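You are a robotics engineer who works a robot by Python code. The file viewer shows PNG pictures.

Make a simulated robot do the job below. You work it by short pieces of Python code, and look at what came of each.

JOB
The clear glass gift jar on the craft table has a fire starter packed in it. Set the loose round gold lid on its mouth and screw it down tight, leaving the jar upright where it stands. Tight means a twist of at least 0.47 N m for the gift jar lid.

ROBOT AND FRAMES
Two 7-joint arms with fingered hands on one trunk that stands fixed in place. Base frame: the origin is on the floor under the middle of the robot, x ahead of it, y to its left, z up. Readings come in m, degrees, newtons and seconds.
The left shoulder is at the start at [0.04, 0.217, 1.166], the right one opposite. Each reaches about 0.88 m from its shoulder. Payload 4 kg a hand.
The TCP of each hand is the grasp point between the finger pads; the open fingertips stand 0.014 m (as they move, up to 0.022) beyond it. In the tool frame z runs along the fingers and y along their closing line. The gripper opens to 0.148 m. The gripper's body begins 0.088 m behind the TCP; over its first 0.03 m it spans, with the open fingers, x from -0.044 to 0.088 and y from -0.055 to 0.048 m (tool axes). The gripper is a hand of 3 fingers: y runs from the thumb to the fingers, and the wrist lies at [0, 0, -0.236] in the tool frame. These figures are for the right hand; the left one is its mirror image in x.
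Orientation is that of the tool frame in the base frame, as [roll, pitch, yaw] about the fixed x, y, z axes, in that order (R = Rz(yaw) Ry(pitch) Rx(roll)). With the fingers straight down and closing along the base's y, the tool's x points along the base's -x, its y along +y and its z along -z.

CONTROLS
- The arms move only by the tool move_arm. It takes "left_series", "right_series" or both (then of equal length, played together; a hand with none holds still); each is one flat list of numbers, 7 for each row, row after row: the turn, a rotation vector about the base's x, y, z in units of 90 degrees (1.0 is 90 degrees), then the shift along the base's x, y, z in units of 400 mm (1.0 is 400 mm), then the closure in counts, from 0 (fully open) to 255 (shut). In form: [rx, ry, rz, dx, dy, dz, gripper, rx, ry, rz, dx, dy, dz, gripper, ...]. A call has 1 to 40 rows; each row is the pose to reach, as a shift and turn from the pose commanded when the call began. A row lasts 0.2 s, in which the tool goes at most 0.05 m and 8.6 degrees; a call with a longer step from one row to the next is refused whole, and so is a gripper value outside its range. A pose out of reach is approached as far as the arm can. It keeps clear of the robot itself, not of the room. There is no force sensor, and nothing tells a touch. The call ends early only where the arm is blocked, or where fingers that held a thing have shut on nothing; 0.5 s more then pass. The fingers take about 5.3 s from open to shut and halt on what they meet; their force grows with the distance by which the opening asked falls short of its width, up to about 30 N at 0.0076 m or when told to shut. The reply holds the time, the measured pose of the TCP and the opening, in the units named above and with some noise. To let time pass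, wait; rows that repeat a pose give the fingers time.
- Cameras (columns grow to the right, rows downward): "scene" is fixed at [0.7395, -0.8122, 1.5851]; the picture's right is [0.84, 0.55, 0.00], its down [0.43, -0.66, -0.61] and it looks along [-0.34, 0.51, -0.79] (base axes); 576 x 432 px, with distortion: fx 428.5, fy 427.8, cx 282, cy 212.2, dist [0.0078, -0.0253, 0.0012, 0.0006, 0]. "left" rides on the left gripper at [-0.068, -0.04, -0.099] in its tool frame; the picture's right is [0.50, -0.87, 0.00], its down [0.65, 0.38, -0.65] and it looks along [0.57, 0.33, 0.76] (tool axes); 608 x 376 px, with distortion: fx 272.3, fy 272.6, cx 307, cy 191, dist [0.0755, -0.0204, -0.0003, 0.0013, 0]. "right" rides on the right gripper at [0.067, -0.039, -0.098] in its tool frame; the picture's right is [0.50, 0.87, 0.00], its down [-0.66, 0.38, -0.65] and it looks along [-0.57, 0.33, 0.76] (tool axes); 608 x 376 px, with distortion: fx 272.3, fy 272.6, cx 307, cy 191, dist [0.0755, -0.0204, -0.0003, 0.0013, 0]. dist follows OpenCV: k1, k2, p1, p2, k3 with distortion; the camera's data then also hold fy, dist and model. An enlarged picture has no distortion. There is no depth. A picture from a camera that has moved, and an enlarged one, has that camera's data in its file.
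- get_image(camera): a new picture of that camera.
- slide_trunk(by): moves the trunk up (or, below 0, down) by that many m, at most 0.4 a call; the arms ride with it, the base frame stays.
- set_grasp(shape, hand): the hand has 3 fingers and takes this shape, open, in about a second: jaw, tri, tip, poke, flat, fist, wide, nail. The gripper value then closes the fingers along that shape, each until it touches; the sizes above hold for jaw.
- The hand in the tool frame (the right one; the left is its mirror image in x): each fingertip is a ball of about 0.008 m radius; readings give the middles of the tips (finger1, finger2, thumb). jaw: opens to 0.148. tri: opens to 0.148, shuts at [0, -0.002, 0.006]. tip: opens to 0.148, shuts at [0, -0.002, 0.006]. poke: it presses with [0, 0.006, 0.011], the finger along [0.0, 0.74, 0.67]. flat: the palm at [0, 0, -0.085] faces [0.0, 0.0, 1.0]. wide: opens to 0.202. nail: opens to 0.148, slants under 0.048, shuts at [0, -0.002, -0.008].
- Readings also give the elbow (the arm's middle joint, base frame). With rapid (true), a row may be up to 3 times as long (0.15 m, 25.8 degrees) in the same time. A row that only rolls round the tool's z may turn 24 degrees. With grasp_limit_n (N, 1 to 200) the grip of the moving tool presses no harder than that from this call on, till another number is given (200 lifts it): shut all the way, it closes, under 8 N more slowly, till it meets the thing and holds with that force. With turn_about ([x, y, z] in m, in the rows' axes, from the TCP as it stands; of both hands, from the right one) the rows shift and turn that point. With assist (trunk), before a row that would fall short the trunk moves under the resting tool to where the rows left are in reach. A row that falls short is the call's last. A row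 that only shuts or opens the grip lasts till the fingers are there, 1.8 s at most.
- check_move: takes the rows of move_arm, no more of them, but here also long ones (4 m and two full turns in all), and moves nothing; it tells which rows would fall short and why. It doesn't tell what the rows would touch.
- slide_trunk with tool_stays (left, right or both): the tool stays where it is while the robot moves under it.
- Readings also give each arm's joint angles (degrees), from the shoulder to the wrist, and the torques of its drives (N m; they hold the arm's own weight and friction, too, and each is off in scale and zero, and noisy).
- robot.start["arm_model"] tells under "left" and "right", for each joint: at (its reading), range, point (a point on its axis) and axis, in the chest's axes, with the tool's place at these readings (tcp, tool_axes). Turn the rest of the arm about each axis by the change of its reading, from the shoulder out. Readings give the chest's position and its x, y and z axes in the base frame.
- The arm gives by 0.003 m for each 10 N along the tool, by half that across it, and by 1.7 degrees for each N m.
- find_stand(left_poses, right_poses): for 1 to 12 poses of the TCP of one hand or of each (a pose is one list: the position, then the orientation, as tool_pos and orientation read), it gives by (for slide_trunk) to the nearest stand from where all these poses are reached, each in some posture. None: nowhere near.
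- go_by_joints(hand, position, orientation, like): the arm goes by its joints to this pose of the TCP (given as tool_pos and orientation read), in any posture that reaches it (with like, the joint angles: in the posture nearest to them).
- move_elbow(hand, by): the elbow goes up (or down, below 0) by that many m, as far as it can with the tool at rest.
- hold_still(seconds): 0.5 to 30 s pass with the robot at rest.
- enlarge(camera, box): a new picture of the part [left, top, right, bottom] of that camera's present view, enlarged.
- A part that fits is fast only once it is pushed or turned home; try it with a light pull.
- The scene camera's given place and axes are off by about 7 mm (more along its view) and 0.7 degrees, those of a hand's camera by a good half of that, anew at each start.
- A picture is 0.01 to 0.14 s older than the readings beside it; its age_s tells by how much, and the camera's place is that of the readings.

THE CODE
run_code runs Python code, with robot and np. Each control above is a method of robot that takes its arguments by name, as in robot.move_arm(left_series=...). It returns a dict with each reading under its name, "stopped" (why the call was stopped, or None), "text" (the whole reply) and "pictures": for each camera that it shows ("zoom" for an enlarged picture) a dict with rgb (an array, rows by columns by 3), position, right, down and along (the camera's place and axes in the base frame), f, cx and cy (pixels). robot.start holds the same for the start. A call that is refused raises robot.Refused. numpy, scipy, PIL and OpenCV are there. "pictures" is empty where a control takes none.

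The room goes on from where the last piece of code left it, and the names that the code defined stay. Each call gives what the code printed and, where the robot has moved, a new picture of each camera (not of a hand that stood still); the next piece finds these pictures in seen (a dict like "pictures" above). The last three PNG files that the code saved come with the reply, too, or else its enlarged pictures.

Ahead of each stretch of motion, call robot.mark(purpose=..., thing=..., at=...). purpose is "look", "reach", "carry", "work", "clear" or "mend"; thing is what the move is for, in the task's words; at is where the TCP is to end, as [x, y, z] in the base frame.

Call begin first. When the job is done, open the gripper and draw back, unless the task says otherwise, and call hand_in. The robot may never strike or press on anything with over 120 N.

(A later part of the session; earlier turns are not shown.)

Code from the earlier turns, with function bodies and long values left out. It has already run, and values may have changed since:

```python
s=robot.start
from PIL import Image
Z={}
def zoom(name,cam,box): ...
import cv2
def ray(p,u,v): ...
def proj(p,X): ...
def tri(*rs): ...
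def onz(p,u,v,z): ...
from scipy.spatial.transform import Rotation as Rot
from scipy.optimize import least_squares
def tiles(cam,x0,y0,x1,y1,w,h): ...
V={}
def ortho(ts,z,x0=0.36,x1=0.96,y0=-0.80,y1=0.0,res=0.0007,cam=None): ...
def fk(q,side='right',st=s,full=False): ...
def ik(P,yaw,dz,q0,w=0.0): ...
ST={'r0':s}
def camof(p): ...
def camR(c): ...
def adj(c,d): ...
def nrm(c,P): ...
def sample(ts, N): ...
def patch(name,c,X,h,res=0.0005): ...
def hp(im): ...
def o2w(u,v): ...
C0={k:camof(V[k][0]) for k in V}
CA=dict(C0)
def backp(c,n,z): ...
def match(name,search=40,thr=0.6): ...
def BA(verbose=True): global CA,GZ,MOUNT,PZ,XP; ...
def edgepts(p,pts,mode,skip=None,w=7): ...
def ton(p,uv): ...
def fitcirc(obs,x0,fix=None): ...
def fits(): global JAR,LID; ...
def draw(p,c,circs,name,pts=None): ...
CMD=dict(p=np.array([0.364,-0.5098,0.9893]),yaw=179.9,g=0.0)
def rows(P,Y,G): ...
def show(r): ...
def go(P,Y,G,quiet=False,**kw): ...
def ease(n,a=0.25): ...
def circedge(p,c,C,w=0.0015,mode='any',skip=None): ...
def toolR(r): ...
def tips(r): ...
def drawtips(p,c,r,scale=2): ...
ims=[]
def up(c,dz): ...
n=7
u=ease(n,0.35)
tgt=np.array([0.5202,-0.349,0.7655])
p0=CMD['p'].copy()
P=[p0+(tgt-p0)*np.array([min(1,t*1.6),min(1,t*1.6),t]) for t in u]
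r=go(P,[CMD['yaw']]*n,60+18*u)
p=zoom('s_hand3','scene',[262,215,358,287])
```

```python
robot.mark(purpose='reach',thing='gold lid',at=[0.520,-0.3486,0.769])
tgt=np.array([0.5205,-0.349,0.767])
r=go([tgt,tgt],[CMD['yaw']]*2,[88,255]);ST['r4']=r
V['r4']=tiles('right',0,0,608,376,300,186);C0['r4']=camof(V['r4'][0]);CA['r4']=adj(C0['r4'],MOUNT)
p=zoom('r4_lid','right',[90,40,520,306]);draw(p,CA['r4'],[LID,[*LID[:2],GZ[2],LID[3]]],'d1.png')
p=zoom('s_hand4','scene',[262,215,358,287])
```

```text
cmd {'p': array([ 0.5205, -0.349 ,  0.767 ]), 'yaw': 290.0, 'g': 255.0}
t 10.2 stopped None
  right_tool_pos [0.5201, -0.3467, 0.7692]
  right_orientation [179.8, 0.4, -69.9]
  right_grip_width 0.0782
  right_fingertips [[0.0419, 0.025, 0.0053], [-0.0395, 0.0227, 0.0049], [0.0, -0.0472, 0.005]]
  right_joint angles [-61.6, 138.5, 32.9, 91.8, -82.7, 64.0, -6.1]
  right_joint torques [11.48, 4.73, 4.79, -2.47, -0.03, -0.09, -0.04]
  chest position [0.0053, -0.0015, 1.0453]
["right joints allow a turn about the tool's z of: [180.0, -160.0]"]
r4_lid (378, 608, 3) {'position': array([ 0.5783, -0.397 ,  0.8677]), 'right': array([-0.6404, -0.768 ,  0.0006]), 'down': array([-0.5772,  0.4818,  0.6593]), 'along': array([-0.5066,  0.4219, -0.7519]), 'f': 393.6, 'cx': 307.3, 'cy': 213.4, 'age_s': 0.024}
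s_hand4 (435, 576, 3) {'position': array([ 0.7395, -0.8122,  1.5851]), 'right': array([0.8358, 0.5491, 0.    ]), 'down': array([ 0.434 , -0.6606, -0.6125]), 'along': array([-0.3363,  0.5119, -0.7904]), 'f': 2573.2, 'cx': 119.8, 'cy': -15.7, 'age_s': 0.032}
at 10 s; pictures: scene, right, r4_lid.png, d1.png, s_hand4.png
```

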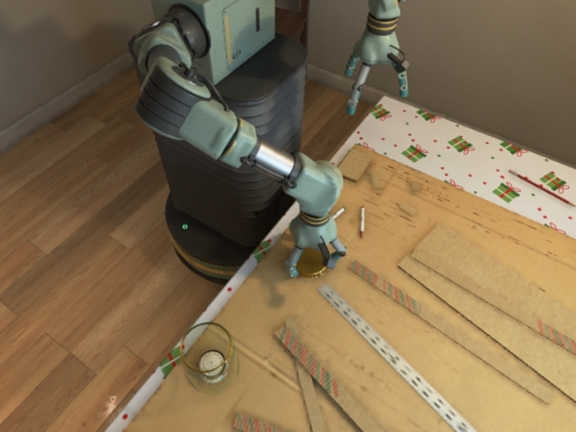

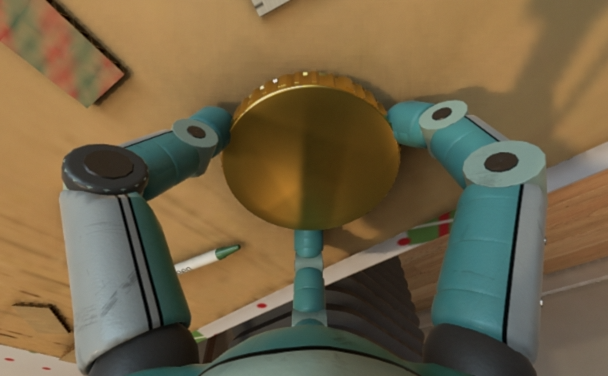

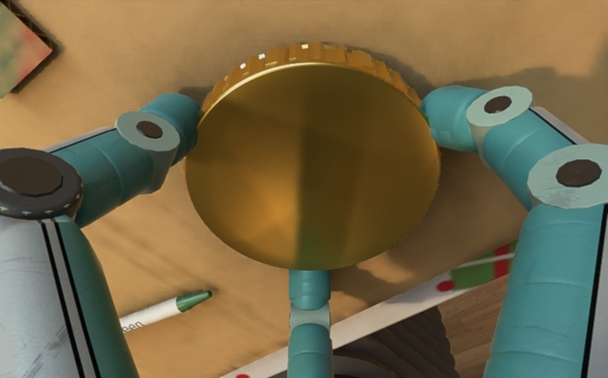

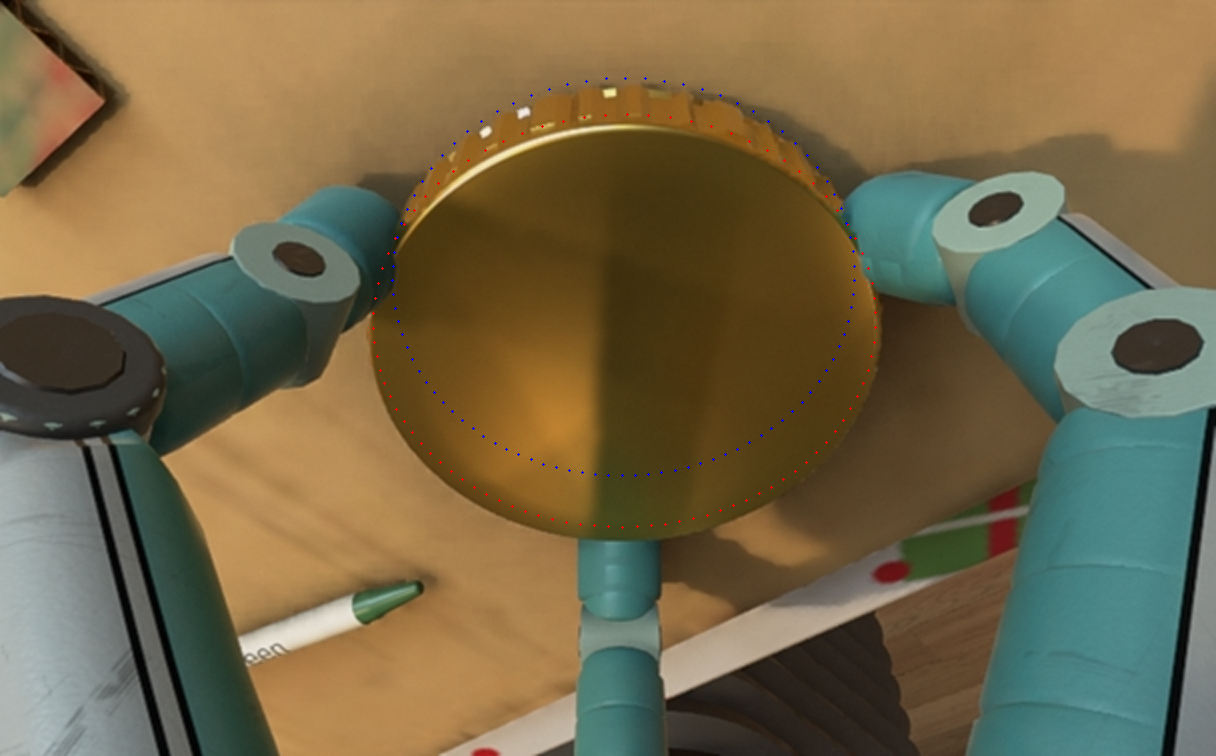

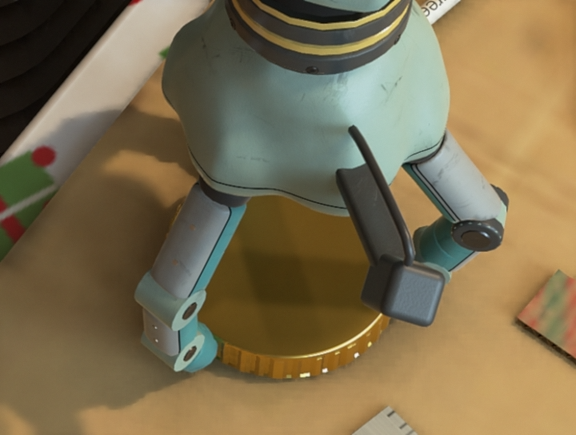

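```python
def bez(pts,n,a=0.25):
    pts=np.array(pts,float);t=np.linspace(0,1,400)[:,None]
    B=(1-t)**3*pts[0]+3*t*(1-t)**2*pts[1]+3*t*t*(1-t)*pts[2]+t**3*pts[3]
    L=np.r_[0,np.cumsum(np.linalg.norm(np.diff(B,axis=0),axis=1))];u=ease(n,a)
    return np.stack([np.interp(u*L[-1],L,B[:,k]) for k in range(3)],1),u
P,u=bez([CMD['p'],[0.52,-0.349,0.92],[0.50,-0.50,0.955],[0.4945,-0.651,0.922]],20)
Y=CMD['yaw']+72*np.clip((u-0.04)/0.96,0,1);G=[255]*20
print(P[10:])
c=robot.check_move(right_series=rows(P,Y,G));print(c['text'])
if 'every row is in reach' in c['text']:
    robot.mark(purpose='carry',thing='gold lid',at=[0.494,-0.650,0.883])
    r=go(P,Y,G);ST['r5']=r
    V['r5']=tiles('right',0,0,608,376,300,186);C0['r5']=camof(V['r5'][0]);CA['r5']=adj(C0['r5'],MOUNT)
    p=zoom('r5_lid','right',[90,0,520,266]);draw(p,CA['r5'],[JAR,[*JAR[:2],GZ[2],0.0475]],'d1.png')
    p=zoom('s_hand5','scene',[135,280,285,405])
```

```text
[[ 0.5058 -0.4801  0.9259]
 [ 0.5035 -0.5061  0.9305]
 [ 0.5014 -0.5325  0.9329]
 [ 0.4994 -0.559   0.9333]
 [ 0.4977 -0.5855  0.9319]
 [ 0.4964 -0.6092  0.9294]
 [ 0.4955 -0.6275  0.9266]
 [ 0.4949 -0.6406  0.9242]
 [ 0.4946 -0.6484  0.9226]
 [ 0.4945 -0.651   0.922 ]]
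every row is in reach
right fingertips at the last pose, as now bent (base frame): [[0.536, -0.673, 0.919], [0.454, -0.674, 0.92], [0.492, -0.603, 0.92]]
cmd {'p': array([ 0.4945, -0.651 ,  0.922 ]), 'yaw': 362.0, 'g': 255.0}
t 15.1 stopped None
  right_tool_pos [0.4947, -0.653, 0.9248]
  right_orientation [179.9, 0.1, 2.1]
  right_grip_width 0.0777
  right_fingertips [[0.045, 0.0248, 0.0067], [-0.0398, 0.0226, 0.0056], [0.0, -0.0444, 0.0048]]
  right_joint angles [-57.5, 130.5, 21.6, 32.2, -77.2, 105.7, -156.6]
  right_joint torques [10.44, 11.62, 2.69, -4.96, 0.14, 0.01, -0.03]
  chest position [0.0053, -0.0014, 1.0459]
["right joints allow a turn about the tool's z of: [330.0, -10.0]"]
r5_lid (378, 608, 3) {'position': array([ 0.5602, -0.611 ,  1.0226]), 'right': array([ 0.533 , -0.8461, -0.0012]), 'down': array([-0.6385, -0.4033,  0.6554]), 'along': array([-0.5551, -0.3485, -0.7553]), 'f': 396.1, 'cx': 307.4, 'cy': 269.1, 'age_s': 0.034}
s_hand5 (435, 576, 3) {'position': array([ 0.7395, -0.8122,  1.5851]), 'right': array([0.8358, 0.5491, 0.    ]), 'down': array([ 0.434 , -0.6606, -0.6125]), 'along': array([-0.3363,  0.5119, -0.7904]), 'f': 1491.2, 'cx': 538.5, 'cy': -235.9, 'age_s': 0.043}
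at 15 s; pictures: scene, right, r5_lid.png, d1.png, s_hand5.png
```

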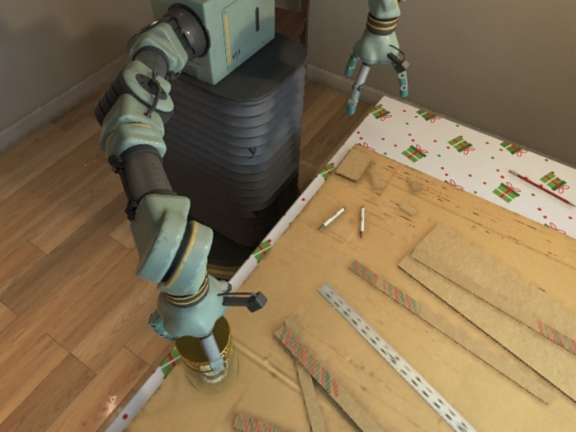

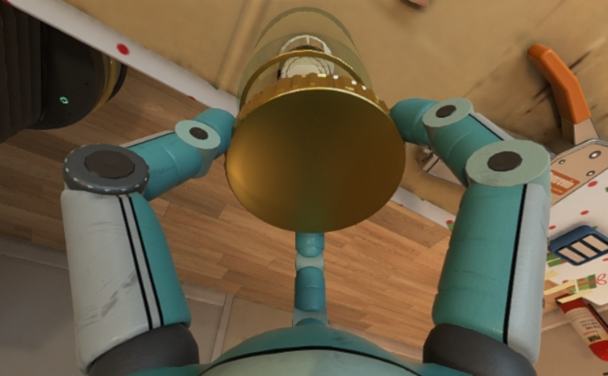

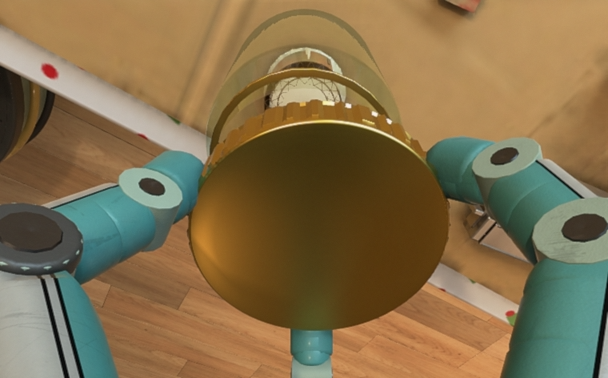

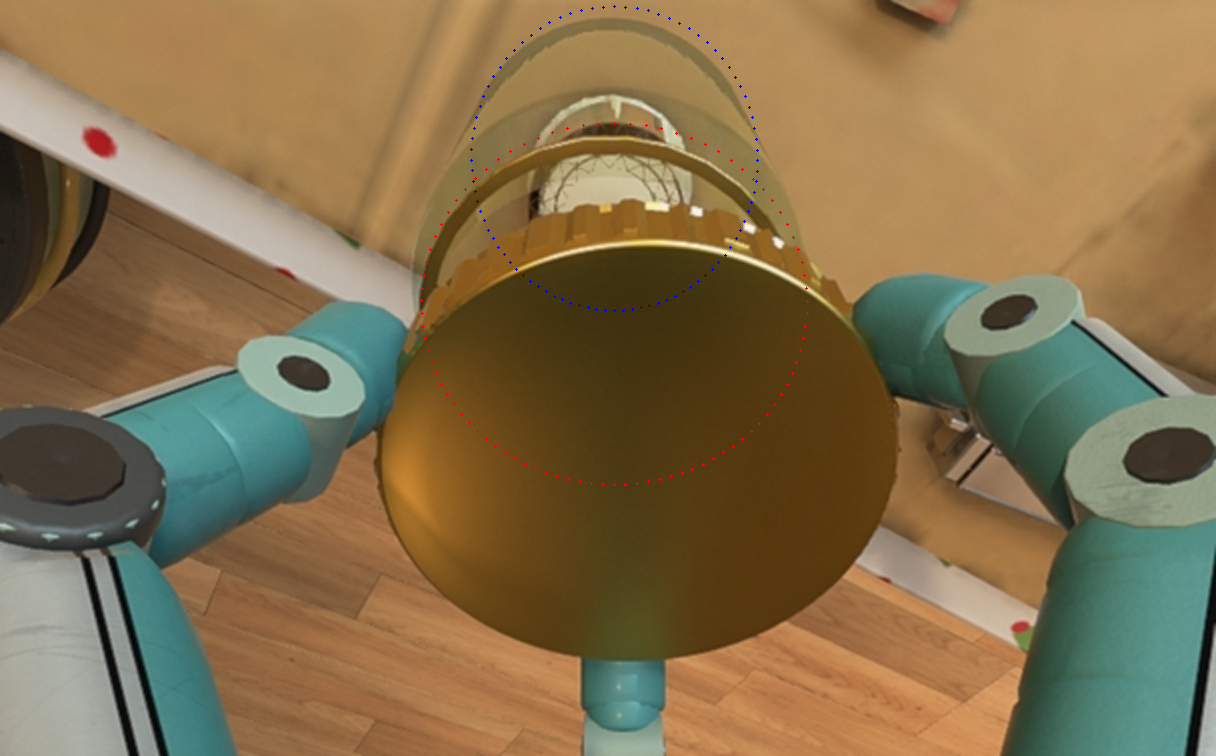

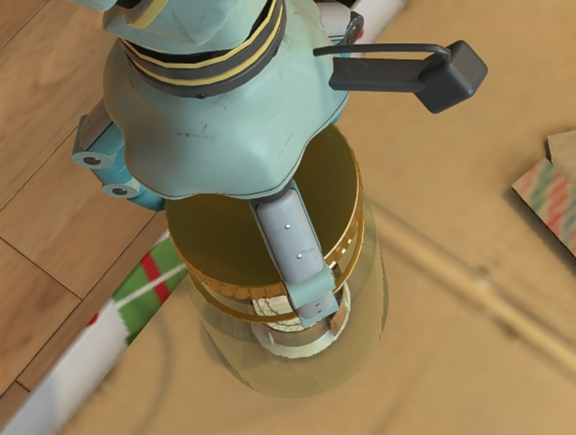

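```python
def circ3(C,t):
    R=Rot.from_rotvec([C[4],C[5],0]).as_matrix()
    return C[:3]+(np.stack([np.cos(t),np.sin(t),0*t],-1)*C[3])@R.T
def fit3(obs,x0,rad,tiltprior=10,zprior=None):
    def f(x):
        n=Rot.from_rotvec([x[3],x[4],0]).as_matrix()[:,2];R=[]
        for c,N in obs:
            D=c['along']+N[:,:1]*c['right']+N[:,1:]*c['down'];P=c['position']+D*(((x[:3]-c['position'])@n)/(D@n))[:,None]
            R.append((np.linalg.norm(P-x[:3],axis=1)-rad)*1000)
        R.append(np.degrees(x[3:5])/tiltprior)
        if zprior: R.append([(x[2]-zprior)*1e5])
        return np.concatenate(R)
    r=least_squares(f,np.r_[x0[:3],0,0],loss='soft_l1',f_scale=0.2,x_scale=0.001)
    return np.r_[r.x[:3],rad,r.x[3:]],np.median(abs(r.fun))
def lidfit(p,c,x0,rad=0.0427,skip=None):
    C=np.r_[x0[:3],rad]
    for w in (0.003,0.0015,0.001):
        e=circedge(p,c,C,w,skip=skip);C,m=fit3([(c,ton(p,e))],C,rad,tiltprior=0.001)
    C2,m2=fit3([(c,ton(p,e))],C,rad)
    return C,C2,e,(m,m2)
for k in ('r3','r4'):
    C,C2,e,m=lidfit(Z[k+'_lid'],CA[k],LID);print(k,C[:3],C2[:3],np.degrees(C2[4:]),m,'in cam',camR(CA[k]).T@(C[:3]-CA[k]['position']))
p=Z['r5_lid'];c=CA['r5']
C,m=fit3([(c,ton(p,np.array([(640,242),(800,287),(897,440),(800,608),(630,659),(460,597),(383,460),(470,300)])/2))],[.494,-.65,.915],0.0427,0.001)
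L5,C2,e5,m=lidfit(p,c,C);print('r5',L5[:3],C2[:3],np.degrees(C2[4:]),m,'in cam',camR(c).T@(L5[:3]-c['position']))
J,m=fit3([(c,ton(p,np.array([(424,280),(445,225),(490,178),(550,147),(615,138),(680,150),(740,185),(785,240)])/2))],JAR,JAR[3],0.001,zprior=JAR[2])
ej=circedge(p,c,J,0.001,skip=lambda t:abs((t-32+180)%360-180)>60)
J5,m=fit3([(c,ton(p,ej))],JAR,JAR[3],0.001,zprior=JAR[2]);print('rim',J5[:3],m,'lid-rim',L5[:3]-J5[:3])
print('rim free z',fit3([(c,ton(p,ej))],JAR,JAR[3],0.001))
draw(p,c,[L5[:4],J5[:4],[*J5[:2],GZ[2],0.0475]],'d1.png')
ps=Z['s_hand5'];cs=CA['scene']
draw(ps,cs,[np.r_[JAR[:3]+L5[:3]-J5[:3],0.0427],JAR],'d2.png')
```

```text
r3 [ 0.5204 -0.3482  0.7618] [ 0.5204 -0.3482  0.7618] [ 0.1597 -0.1655] (np.float64(0.09880265145872577), np.float64(0.1253496131361012)) in cam [ 0.001  -0.0096  0.1358]
r4 [ 0.5189 -0.3476  0.764 ] [ 0.5186 -0.3479  0.7639] [ 0.7849 -0.6791] (np.float64(0.17289990805563135), np.float64(0.13319304017730613)) in cam [ 0.0016 -0.0085  0.1352]
r5 [ 0.4963 -0.6532  0.9206] [ 0.4966 -0.6534  0.9212] [ 1.2278 -0.2811] (np.float64(0.2251408931607489), np.float64(0.08937430323973164)) in cam [ 0.0033 -0.0072  0.1334]
rim [ 0.4911 -0.6509  0.8598] 0.1776758709735836 lid-rim [ 0.0052 -0.0023  0.0608]
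rim free z (array([ 0.4913, -0.6508,  0.8607,  0.0431, -0.    ,  0.    ]), np.float64(0.16061428248718979))
at 15 s; pictures: d1.png, d2.png
```

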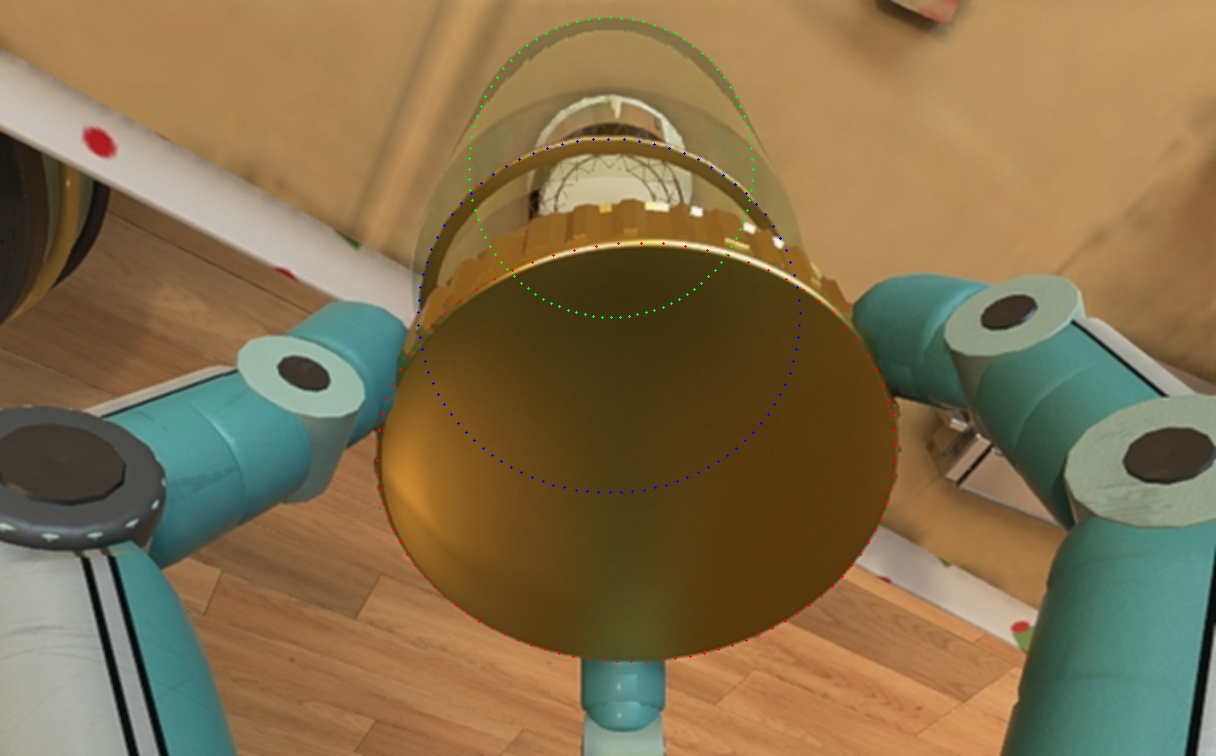

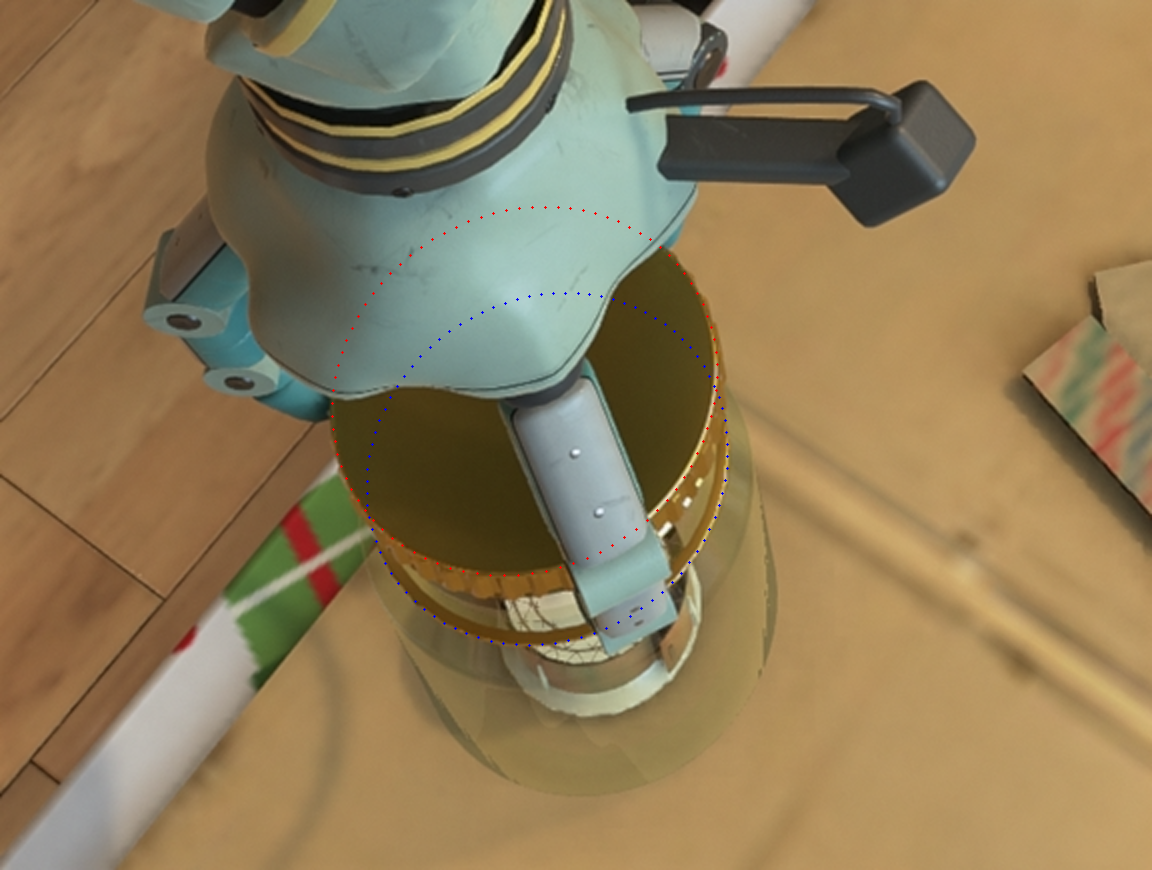

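```python
robot.mark(purpose='carry',thing='gold lid',at=[0.4895,-0.650,0.880])
n=6;u=ease(n,0.35);p0=CMD['p'].copy();d=np.array([-0.0052,0.0023,-0.038])
P=[p0+d*np.array([min(1,t*1.4),min(1,t*1.4),t]) for t in u]
r=go(P,[CMD['yaw']]*n,[255]*n)
def zq(name,cam,box):
    p=robot.enlarge(camera=cam,box=box)['pictures']['zoom'];Z[name]=p;return p
def look(k,r):
    ST[k]=r;p=zq(k+'_lid','right',[90,0,520,266]);zq(k+'_top','right',[214,0,400,115]);ps=zq(k+'_s','scene',[150,300,270,400])
    C0[k]=camof(p);CA[k]=c=adj(C0[k],MOUNT)
    L,C2,e,m=lidfit(p,c,c['position']+camR(c)@np.array([0.0033,-0.0072,0.1334]))
    print('lid',L[:3],C2[:3],np.degrees(C2[4:]),m,'in cam',camR(c).T@(L[:3]-c['position']))
    return p,ps,c,L
p,ps,c,L6=look('r6',r)
pt=Z['r6_top'];B=np.r_[J5[:2],GZ[2],0.0475]
eb=circedge(pt,c,B,0.003,mode='any',skip=lambda t:abs((t-32+180)%360-180)>50)
B6,m=fit3([(c,ton(pt,eb))],B,0.0475,0.001,zprior=GZ[2]);print('base',B6[:3],m,'lid-base',L6[:3]-B6[:3])
draw(p,c,[L6[:4],[*L6[:2],JAR[2],JAR[3]],[*L6[:2],GZ[2],0.0475]],'d1.png')
draw(ps,cs,[np.r_[JAR[:2],L6[2],0.0427],JAR],'d2.png')
draw(pt,c,[L6[:4],[*L6[:2],JAR[2],JAR[3]],[*L6[:2],GZ[2],0.0475]],'d3.png',eb)
```

```text
cmd {'p': array([ 0.4893, -0.6487,  0.884 ]), 'yaw': 362.0, 'g': 255.0}
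t 16.9 stopped None
  right_tool_pos [0.4871, -0.6481, 0.8858]
  right_orientation [180.0, 0.1, 2.0]
  right_grip_width 0.0774
  right_fingertips [[0.045, 0.0248, 0.0067], [-0.0373, 0.0242, 0.0066], [0.0, -0.0444, 0.0048]]
  right_joint angles [-56.4, 126.7, 22.3, 42.2, -76.8, 96.7, -147.9]
  right_joint torques [11.32, 11.65, 3.76, -4.79, 0.06, -0.13, 0.01]
  chest position [0.0054, -0.0017, 1.0459]
["right joints allow a turn about the tool's z of: [330.0, -20.0]"]
lid [ 0.4902 -0.6502  0.8813] [ 0.4903 -0.6502  0.8816] [ 0.5506 -0.0907] (np.float64(0.1326020504276229), np.float64(0.08772046884096898)) in cam [ 0.0039 -0.0073  0.1338]
base [ 0.4903 -0.6509  0.7466] 0.1087389894173299 lid-base [-0.0001  0.0007  0.1347]
at 17 s; pictures: scene, right, d1.png, d2.png, d3.png
```

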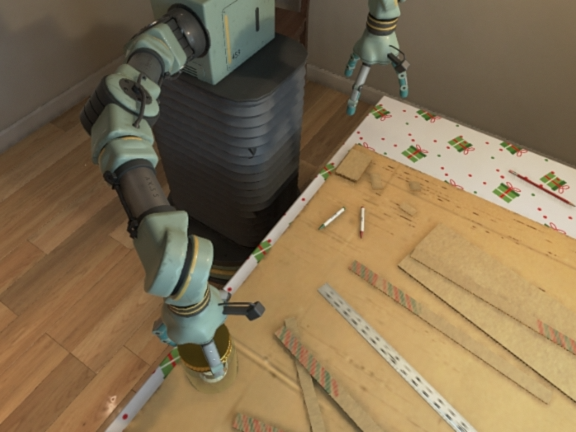

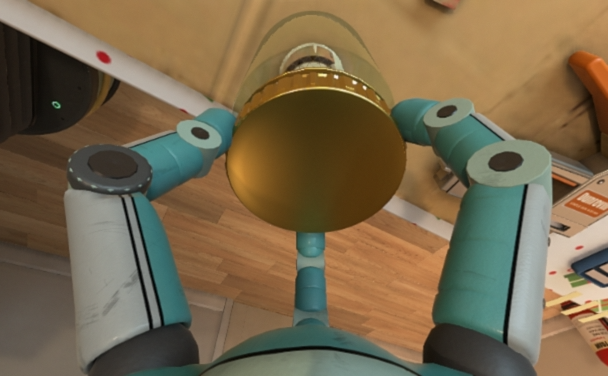

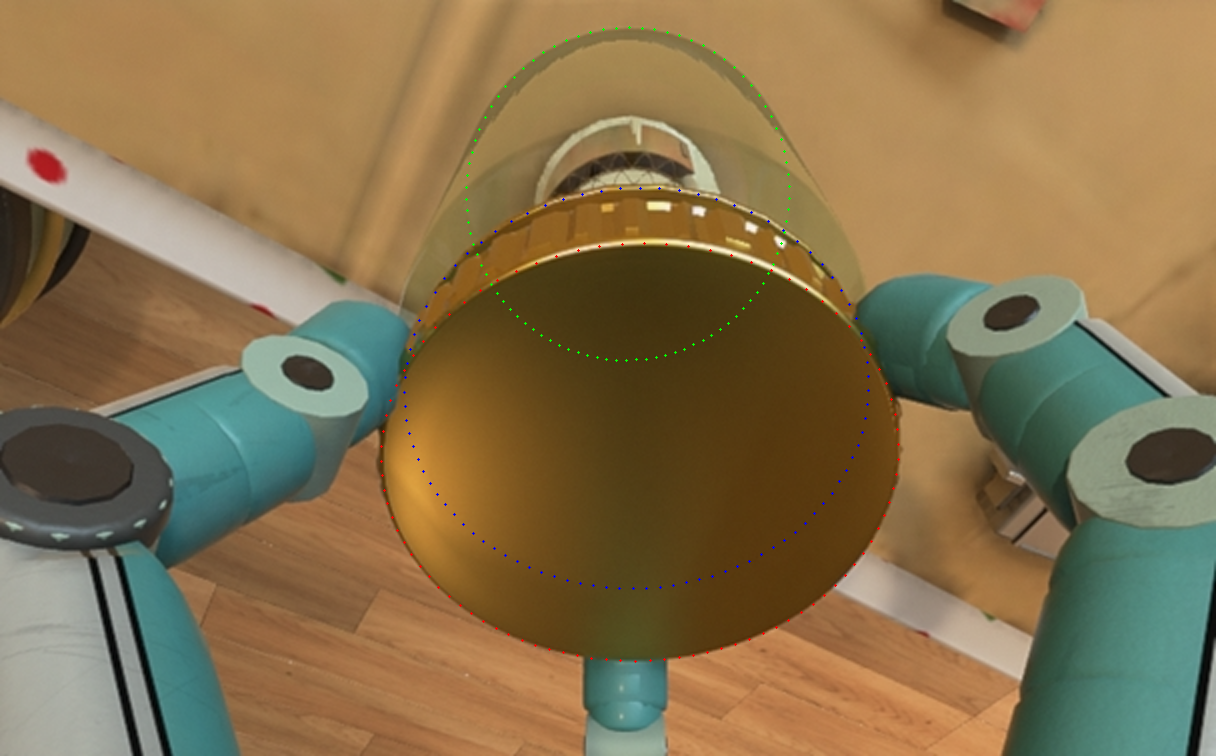

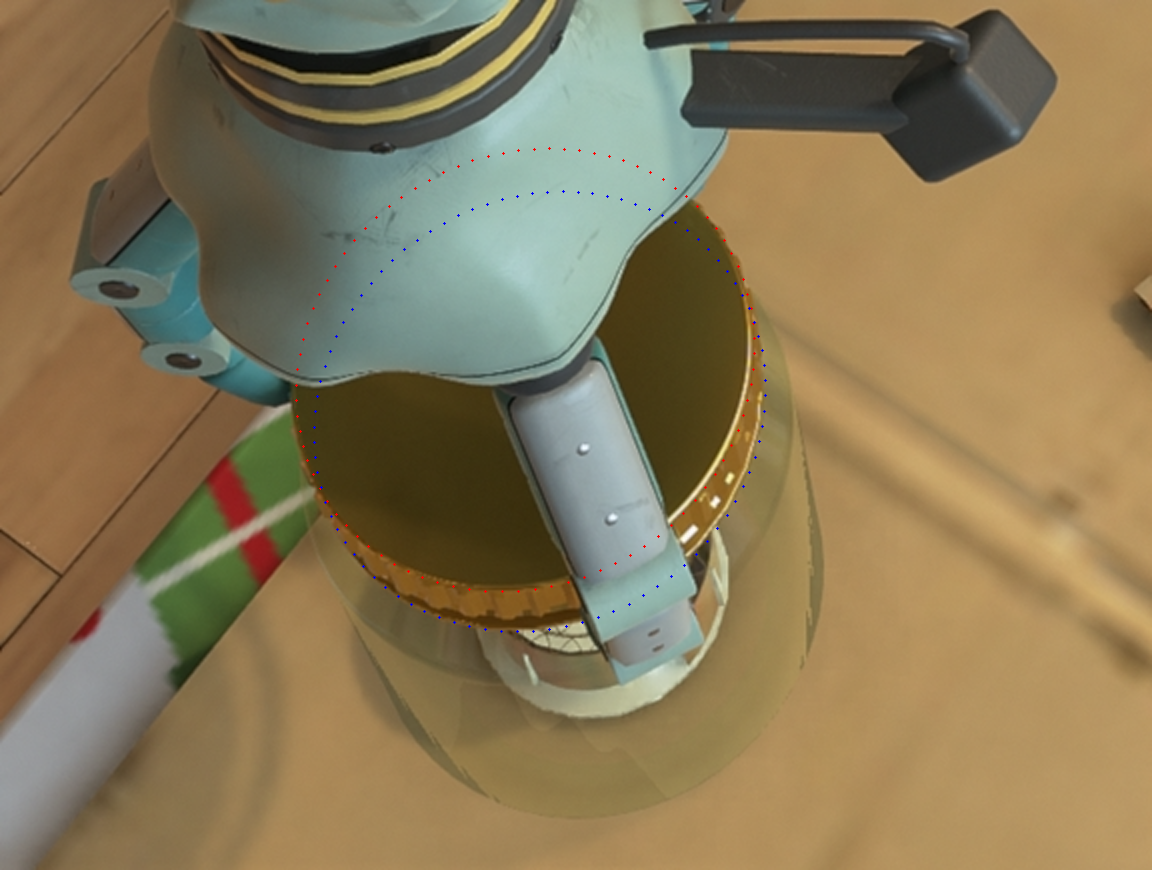

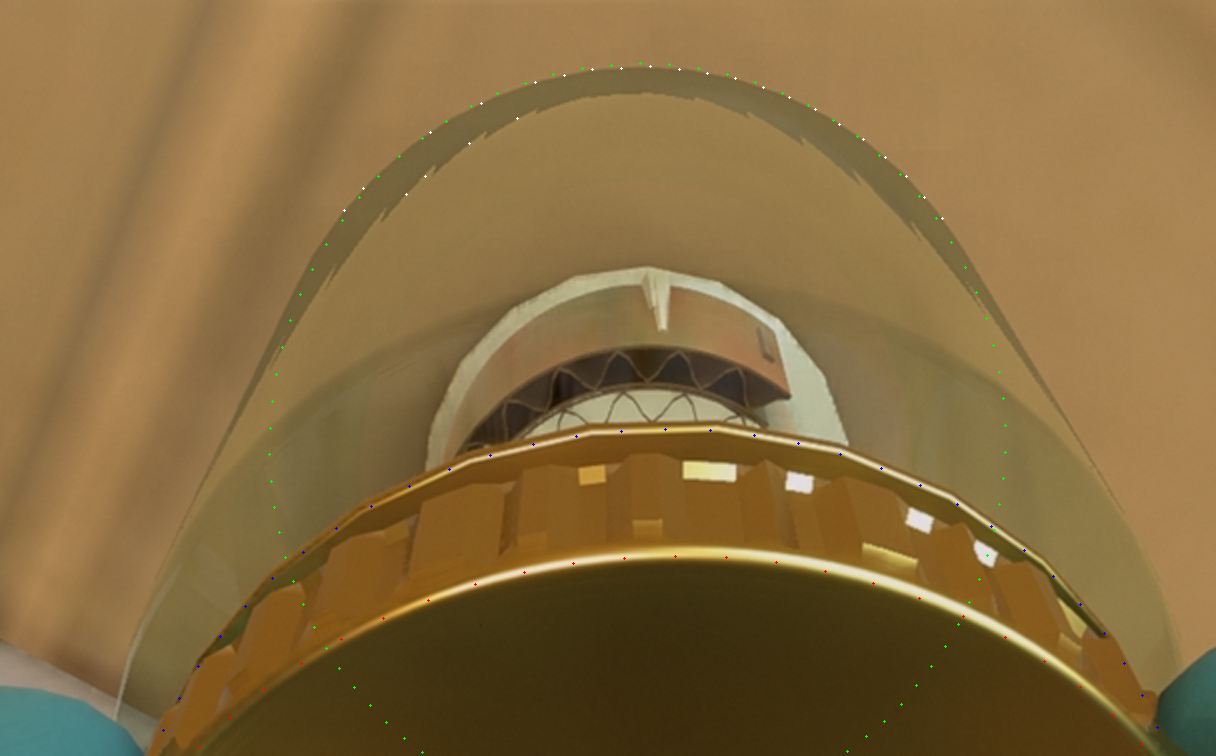

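```python
robot.mark(purpose='carry',thing='gold lid',at=[0.4895,-0.649,0.878])
p0=CMD['p'].copy();d=np.array([0.0005,-0.0002,-0.009])
r=go([p0+d*t for t in (0.4,0.75,1)],[CMD['yaw']]*3,[255]*3)
def wrench(r,ref):
    P,R,ax,pt=fk(r['right_joint angles'],st=r,full=True)
    J=np.hstack([np.cross(ax,P-pt),ax]);dt=np.array(r['right_joint torques'])-np.array(ref['right_joint torques'])
    sg=np.array([.6,.6,.4,.35,.08,.08,.04])
    A=np.vstack([J/sg[:,None],np.diag([1/10,1/10,1/100,1/.5,1/.5,1/5])])
    return np.linalg.lstsq(A,np.r_[dt/sg,np.zeros(6)],rcond=None)[0]
print('wrench by hand',wrench(r,ST['r6']))
p,ps,c,L7=look('r7',r)
draw(p,c,[L7[:4],[*L7[:2],JAR[2],JAR[3]],[*L7[:2],GZ[2],0.0475]],'d1.png')
draw(ps,cs,[np.r_[JAR[:2],L7[2],0.0427],JAR,[*JAR[:2],GZ[2],0.0475]],'d2.png')
Image.fromarray(Z['r7_top']['rgb']).save('d3.png')
```

```text
cmd {'p': array([ 0.4898, -0.6489,  0.875 ]), 'yaw': 362.0, 'g': 255.0}
t 17.8 stopped None
  right_tool_pos [0.4885, -0.6475, 0.8843]
  right_orientation [179.8, -0.2, 2.1]
  right_grip_width 0.0772
  right_fingertips [[0.0436, 0.026, 0.0063], [-0.0381, 0.024, 0.0054], [0.0, -0.0444, 0.0048]]
  right_joint angles [-57.2, 126.9, 22.7, 41.8, -76.4, 96.1, -147.8]
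  right_joint torques [6.16, 9.8, 2.32, -1.91, 0.91, -0.13, -0.04]
  chest position [0.0032, -0.0014, 1.0467]
["right joints allow a turn about the tool's z of: [330.0, -20.0]"]
wrench by hand [  2.2639   1.2206 -13.6764   0.2511  -0.232    0.0514]
lid [ 0.4901 -0.6503  0.8809] [ 0.4903 -0.6503  0.8813] [ 0.5185 -0.2428] (np.float64(0.14751318882334427), np.float64(0.08786590718121157)) in cam [ 0.0043 -0.0062  0.1336]
at 18 s; pictures: scene, d1.png, d2.png, d3.png
```

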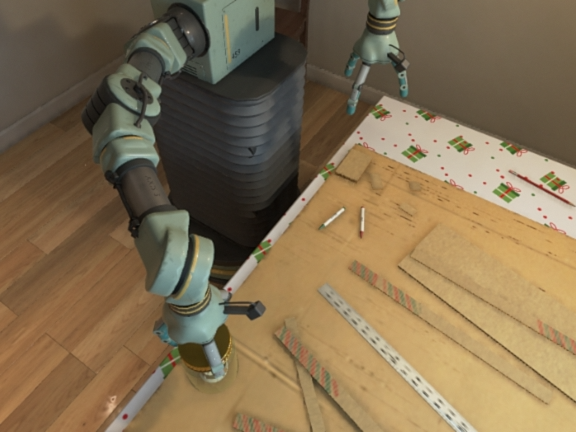

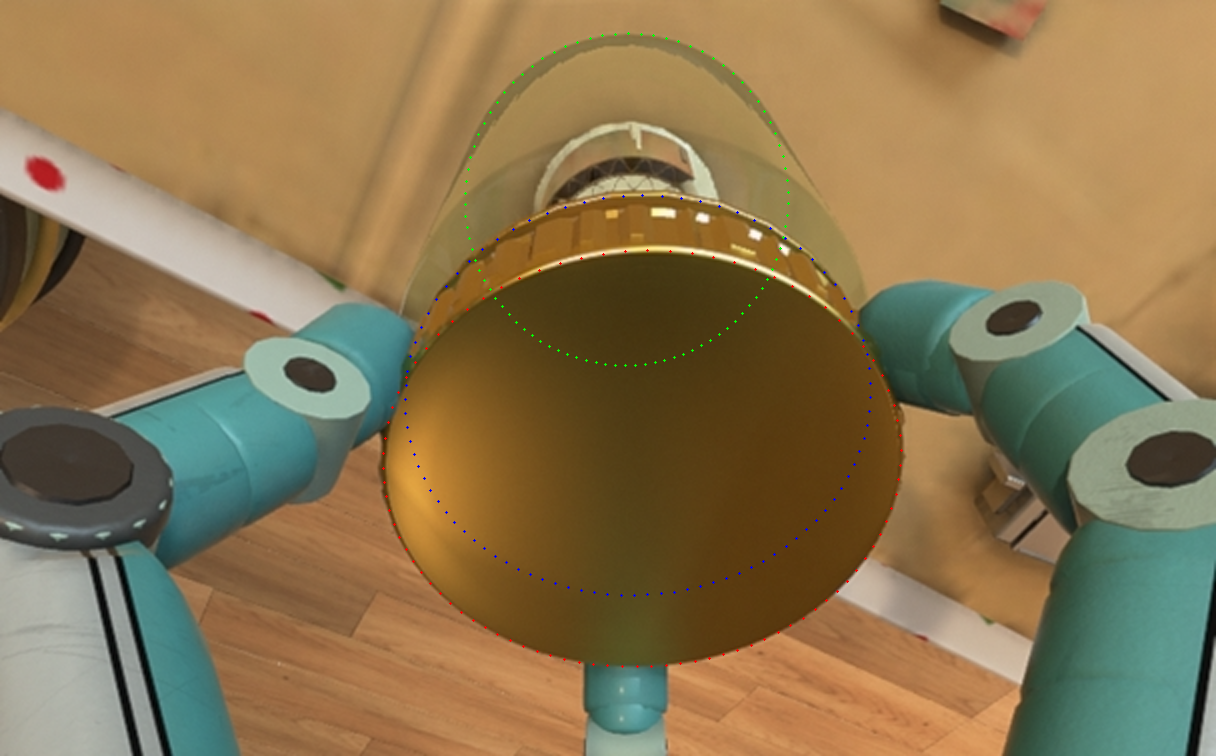

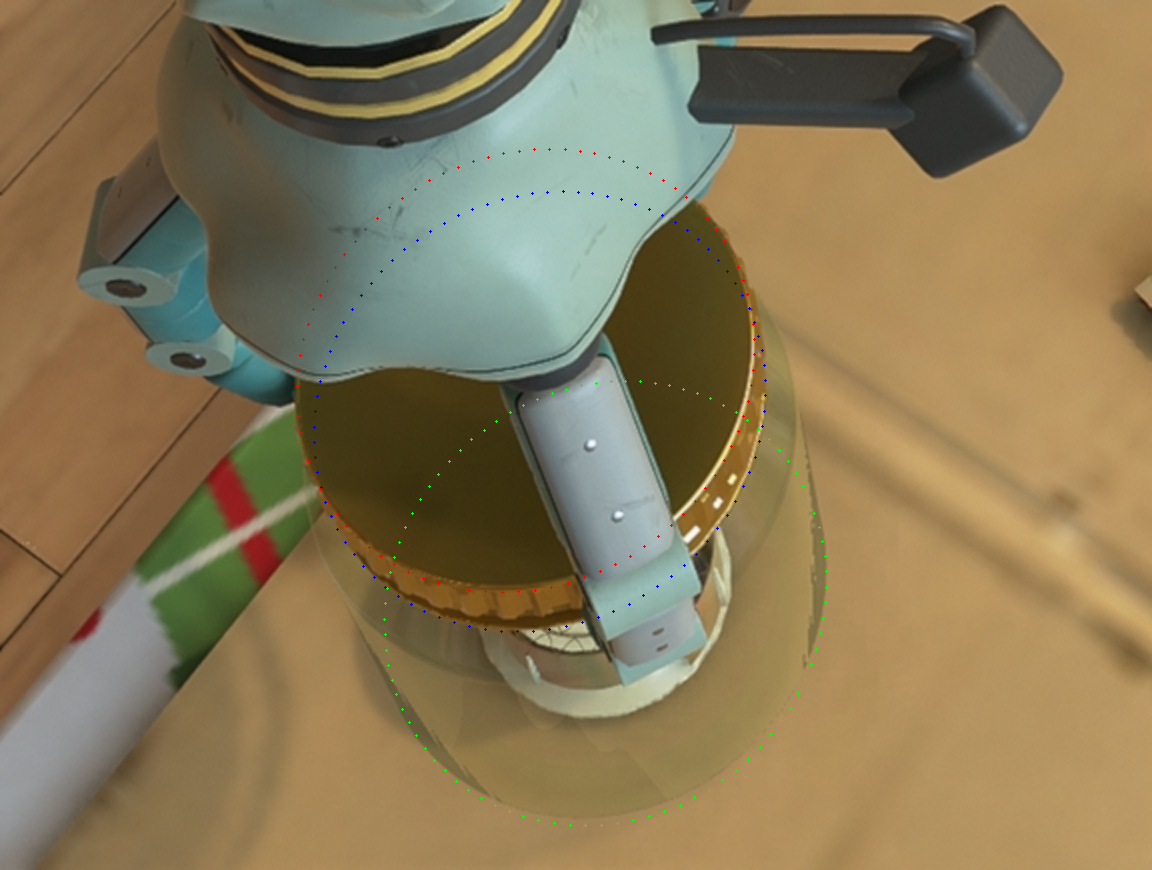

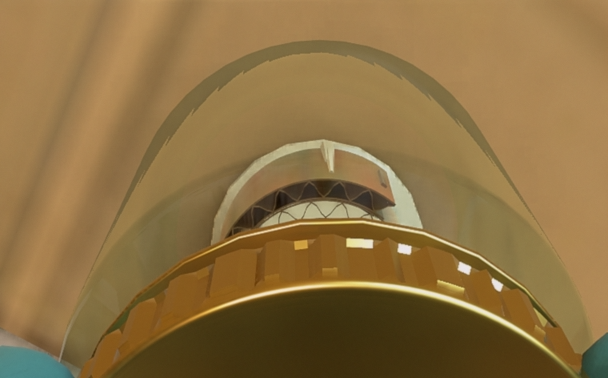

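```python
OFF=np.array([0.0028,0.0025,0.0])   # lid centre in the tool frame
def offb(yaw): return Rot.from_euler('xyz',[180,0,yaw],degrees=True).apply(OFF)
AX=CMD['p']+offb(CMD['yaw']);print('axis',AX)
def turn(deg,dz,step=8.4,zfrac=1.0):
    n=int(np.ceil(abs(deg)/step));u=np.arange(1,n+1)/n
    Y=CMD['yaw']-deg*u;z0=CMD['p'][2]
    P=[np.r_[AX[:2],z0+dz*min(1,t/zfrac)]-offb(y) for t,y in zip(u,Y)]
    return go(P,Y,[255]*n)
def candle(k,z=0.765,h=70):
    g=np.arange(-h*2,h*2+1)*0.00025*1.5;A,B=np.meshgrid(g,g,indexing='ij');out=[]
    for p,c,ctr in ((Z[k+'_top'],CA[k],(0.4905,-0.6505)),(Z[k+'_s'],CA['scene'],JAR[:2])):
        N=nrm(c,np.stack([A+ctr[0],B+ctr[1],0*A+z],-1))
        out.append(cv2.remap(p['rgb'],(N[...,0]*p['f']+p['cx']).astype(np.float32),(N[...,1]*p['f']+p['cy']).astype(np.float32),cv2.INTER_CUBIC))
    return np.vstack(out)
def report(k,r,prev):
    print('wrench by hand',wrench(r,ST['r6']))
    p,ps,c,L=look(k,r)
    draw(p,c,[L[:4],[*L[:2],JAR[2],JAR[3]],[*L[:2],GZ[2],0.0475]],'d1.png')
    Image.fromarray(np.vstack([np.hstack([Z[j+'_s']['rgb'] for j in (prev[-1],k)]),np.hstack([Z[j+'_top']['rgb'][:,16:-16] for j in (prev[-1],k)])])).save('d2.png')
    Image.fromarray(np.hstack([candle(j,0.755) for j in prev+[k]])).save('d3.png')
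robot.mark(purpose='work',thing='gold lid',at=[0.492,-0.651,0.882])
r=turn(117,-0.0015)
report('r8',r,['r7'])
```

```text
axis [ 0.4927 -0.6513  0.875 ]
cmd {'p': array([ 0.4961, -0.6498,  0.8735]), 'yaw': 245.0, 'g': 255.0}
t 21.2 stopped None
  right_tool_pos [0.4962, -0.6487, 0.8839]
  right_orientation [-179.8, 0.0, -114.6]
  right_grip_width 0.0772
  right_fingertips [[0.0436, 0.0261, 0.0048], [-0.038, 0.0252, 0.006], [0.0001, -0.0447, 0.0055]]
  right_joint angles [-59.9, 128.7, 21.6, 37.3, -73.1, 97.2, -34.0]
  right_joint torques [5.72, 7.09, 1.14, -1.44, 0.24, 0.16, 0.05]
  chest position [0.0036, -0.0012, 1.0465]
["right joints allow a turn about the tool's z of: [210.0, -140.0]"]
wrench by hand [ -2.8899   0.2478 -14.659    0.2113  -0.4989  -0.0352]
lid [ 0.4934 -0.6485  0.88  ] [ 0.4933 -0.6485  0.88  ] [-0.0539 -0.37  ] (np.float64(0.15664045983868752), np.float64(0.12113591973912305)) in cam [ 0.0046 -0.0064  0.1327]
at 21 s; pictures: scene, right, d1.png, d2.png, d3.png
```

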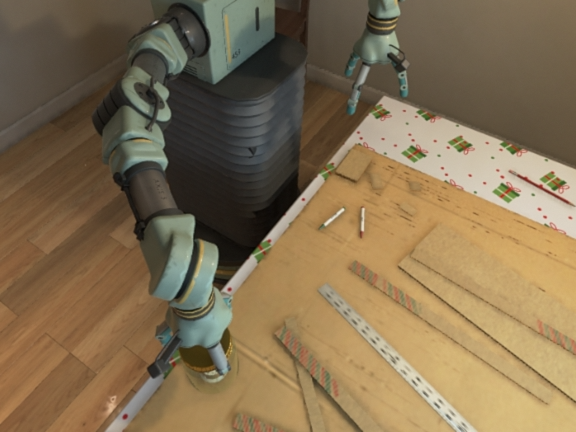

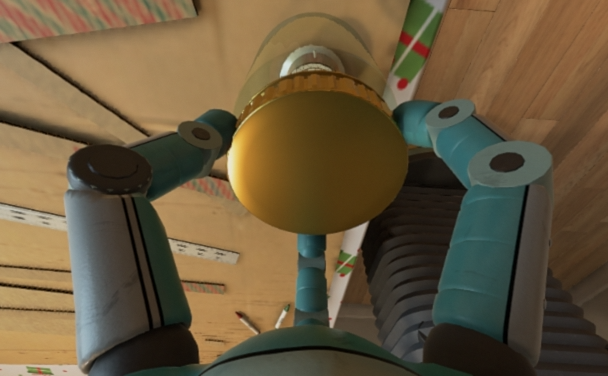

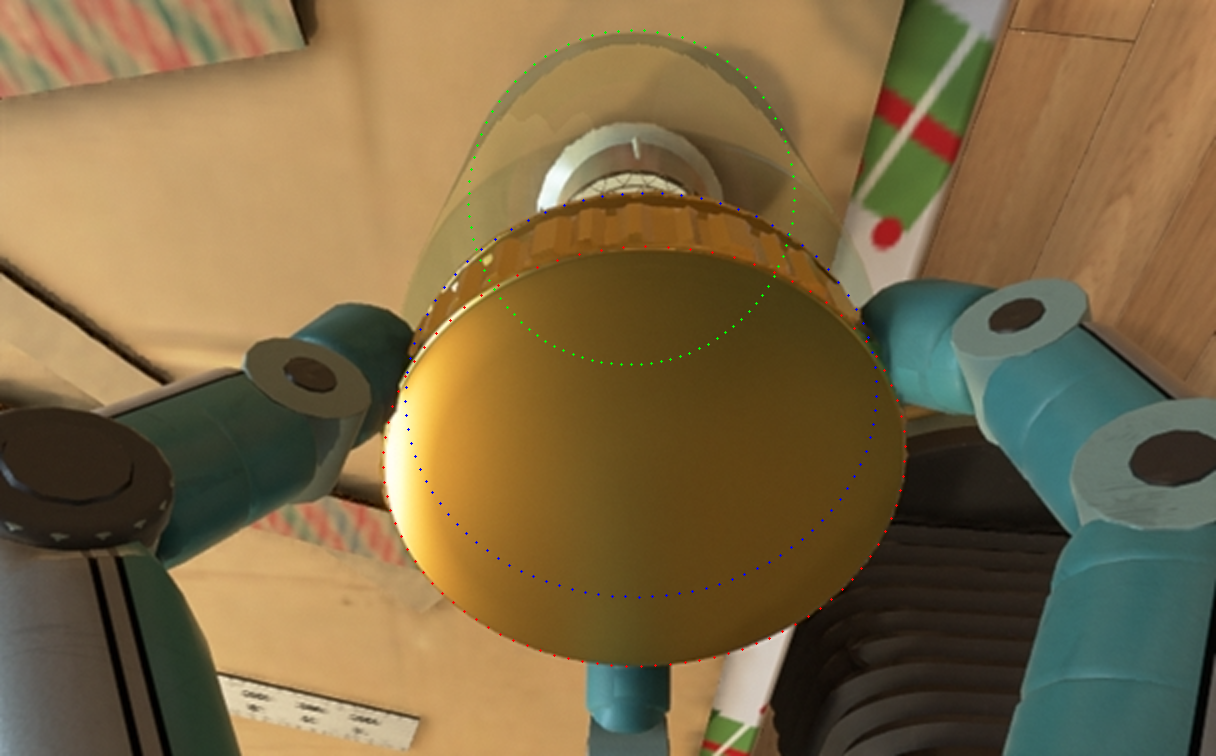

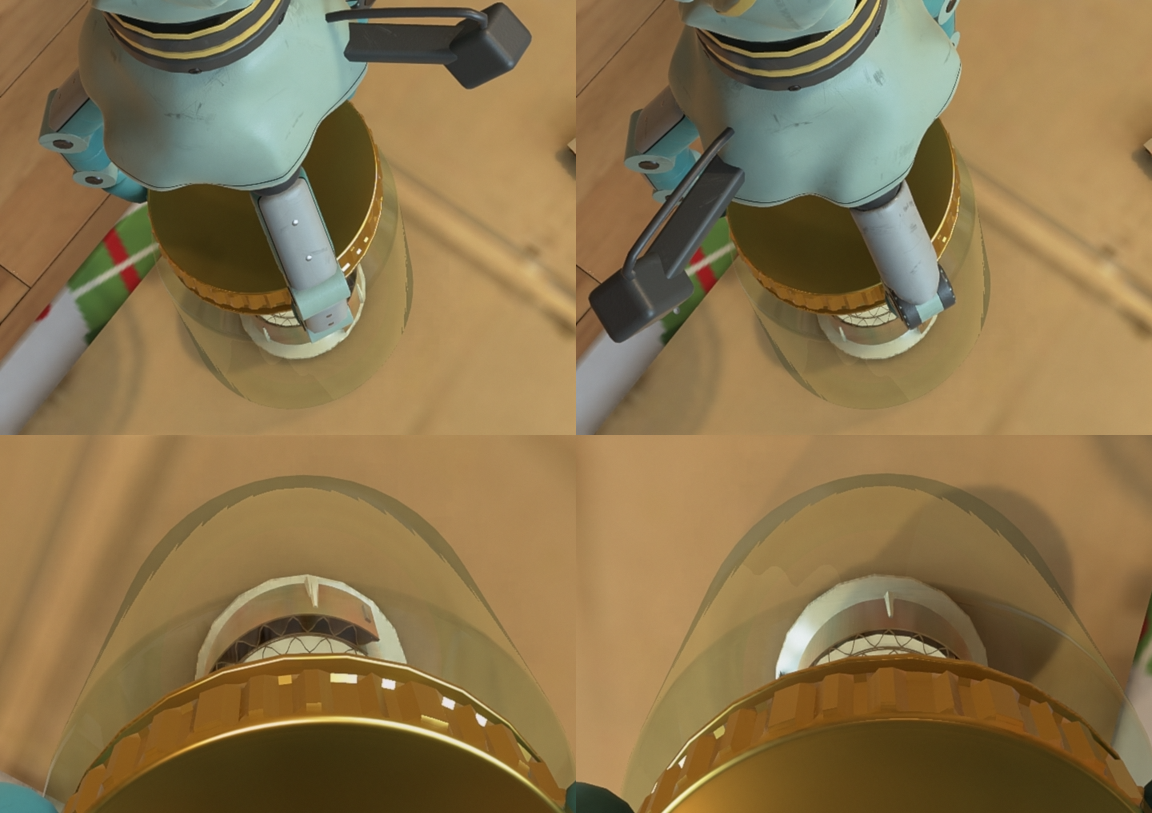

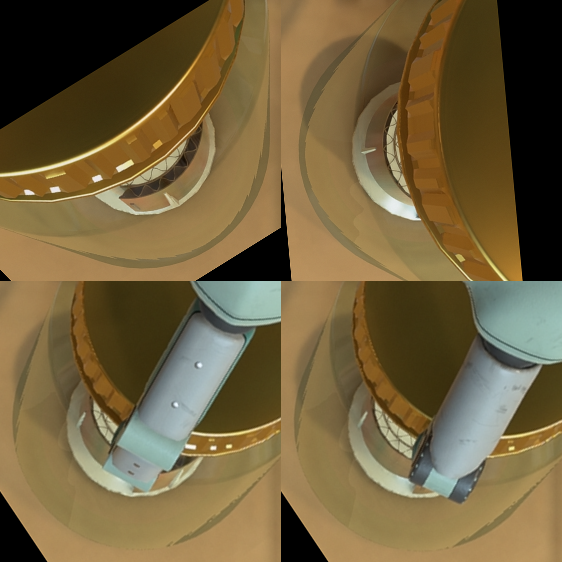

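```python
r=turn(142,-0.002)
report('r9',r,['r7','r8'])
```

```text
cmd {'p': array([ 0.4909, -0.6546,  0.8715]), 'yaw': 103.0, 'g': 255.0}
t 25.3 stopped None
  right_tool_pos [0.4913, -0.6538, 0.8816]
  right_orientation [179.6, 0.0, 103.6]
  right_grip_width 0.0771
  right_fingertips [[0.0436, 0.0261, 0.0048], [-0.038, 0.0252, 0.006], [0.0001, -0.0447, 0.0055]]
  right_joint angles [-58.3, 130.3, 11.8, 37.9, -62.9, 93.7, 106.2]
  right_joint torques [6.39, 6.09, 0.63, -1.42, 0.05, -0.05, 0.19]
  chest position [0.0023, -0.0002, 1.0466]
["right joints allow a turn about the tool's z of: [70.0, -280.0]"]
wrench by hand [ -3.5838  -1.3834 -14.5222   0.2938  -0.7549  -0.1746]
lid [ 0.4935 -0.6496  0.8792] [ 0.4934 -0.6496  0.8794] [ 0.2832 -0.0192] (np.float64(0.14214091132773096), np.float64(0.09897674512200638)) in cam [ 0.0049 -0.0062  0.1327]
at 25 s; pictures: scene, right, d1.png, d2.png, d3.png
```

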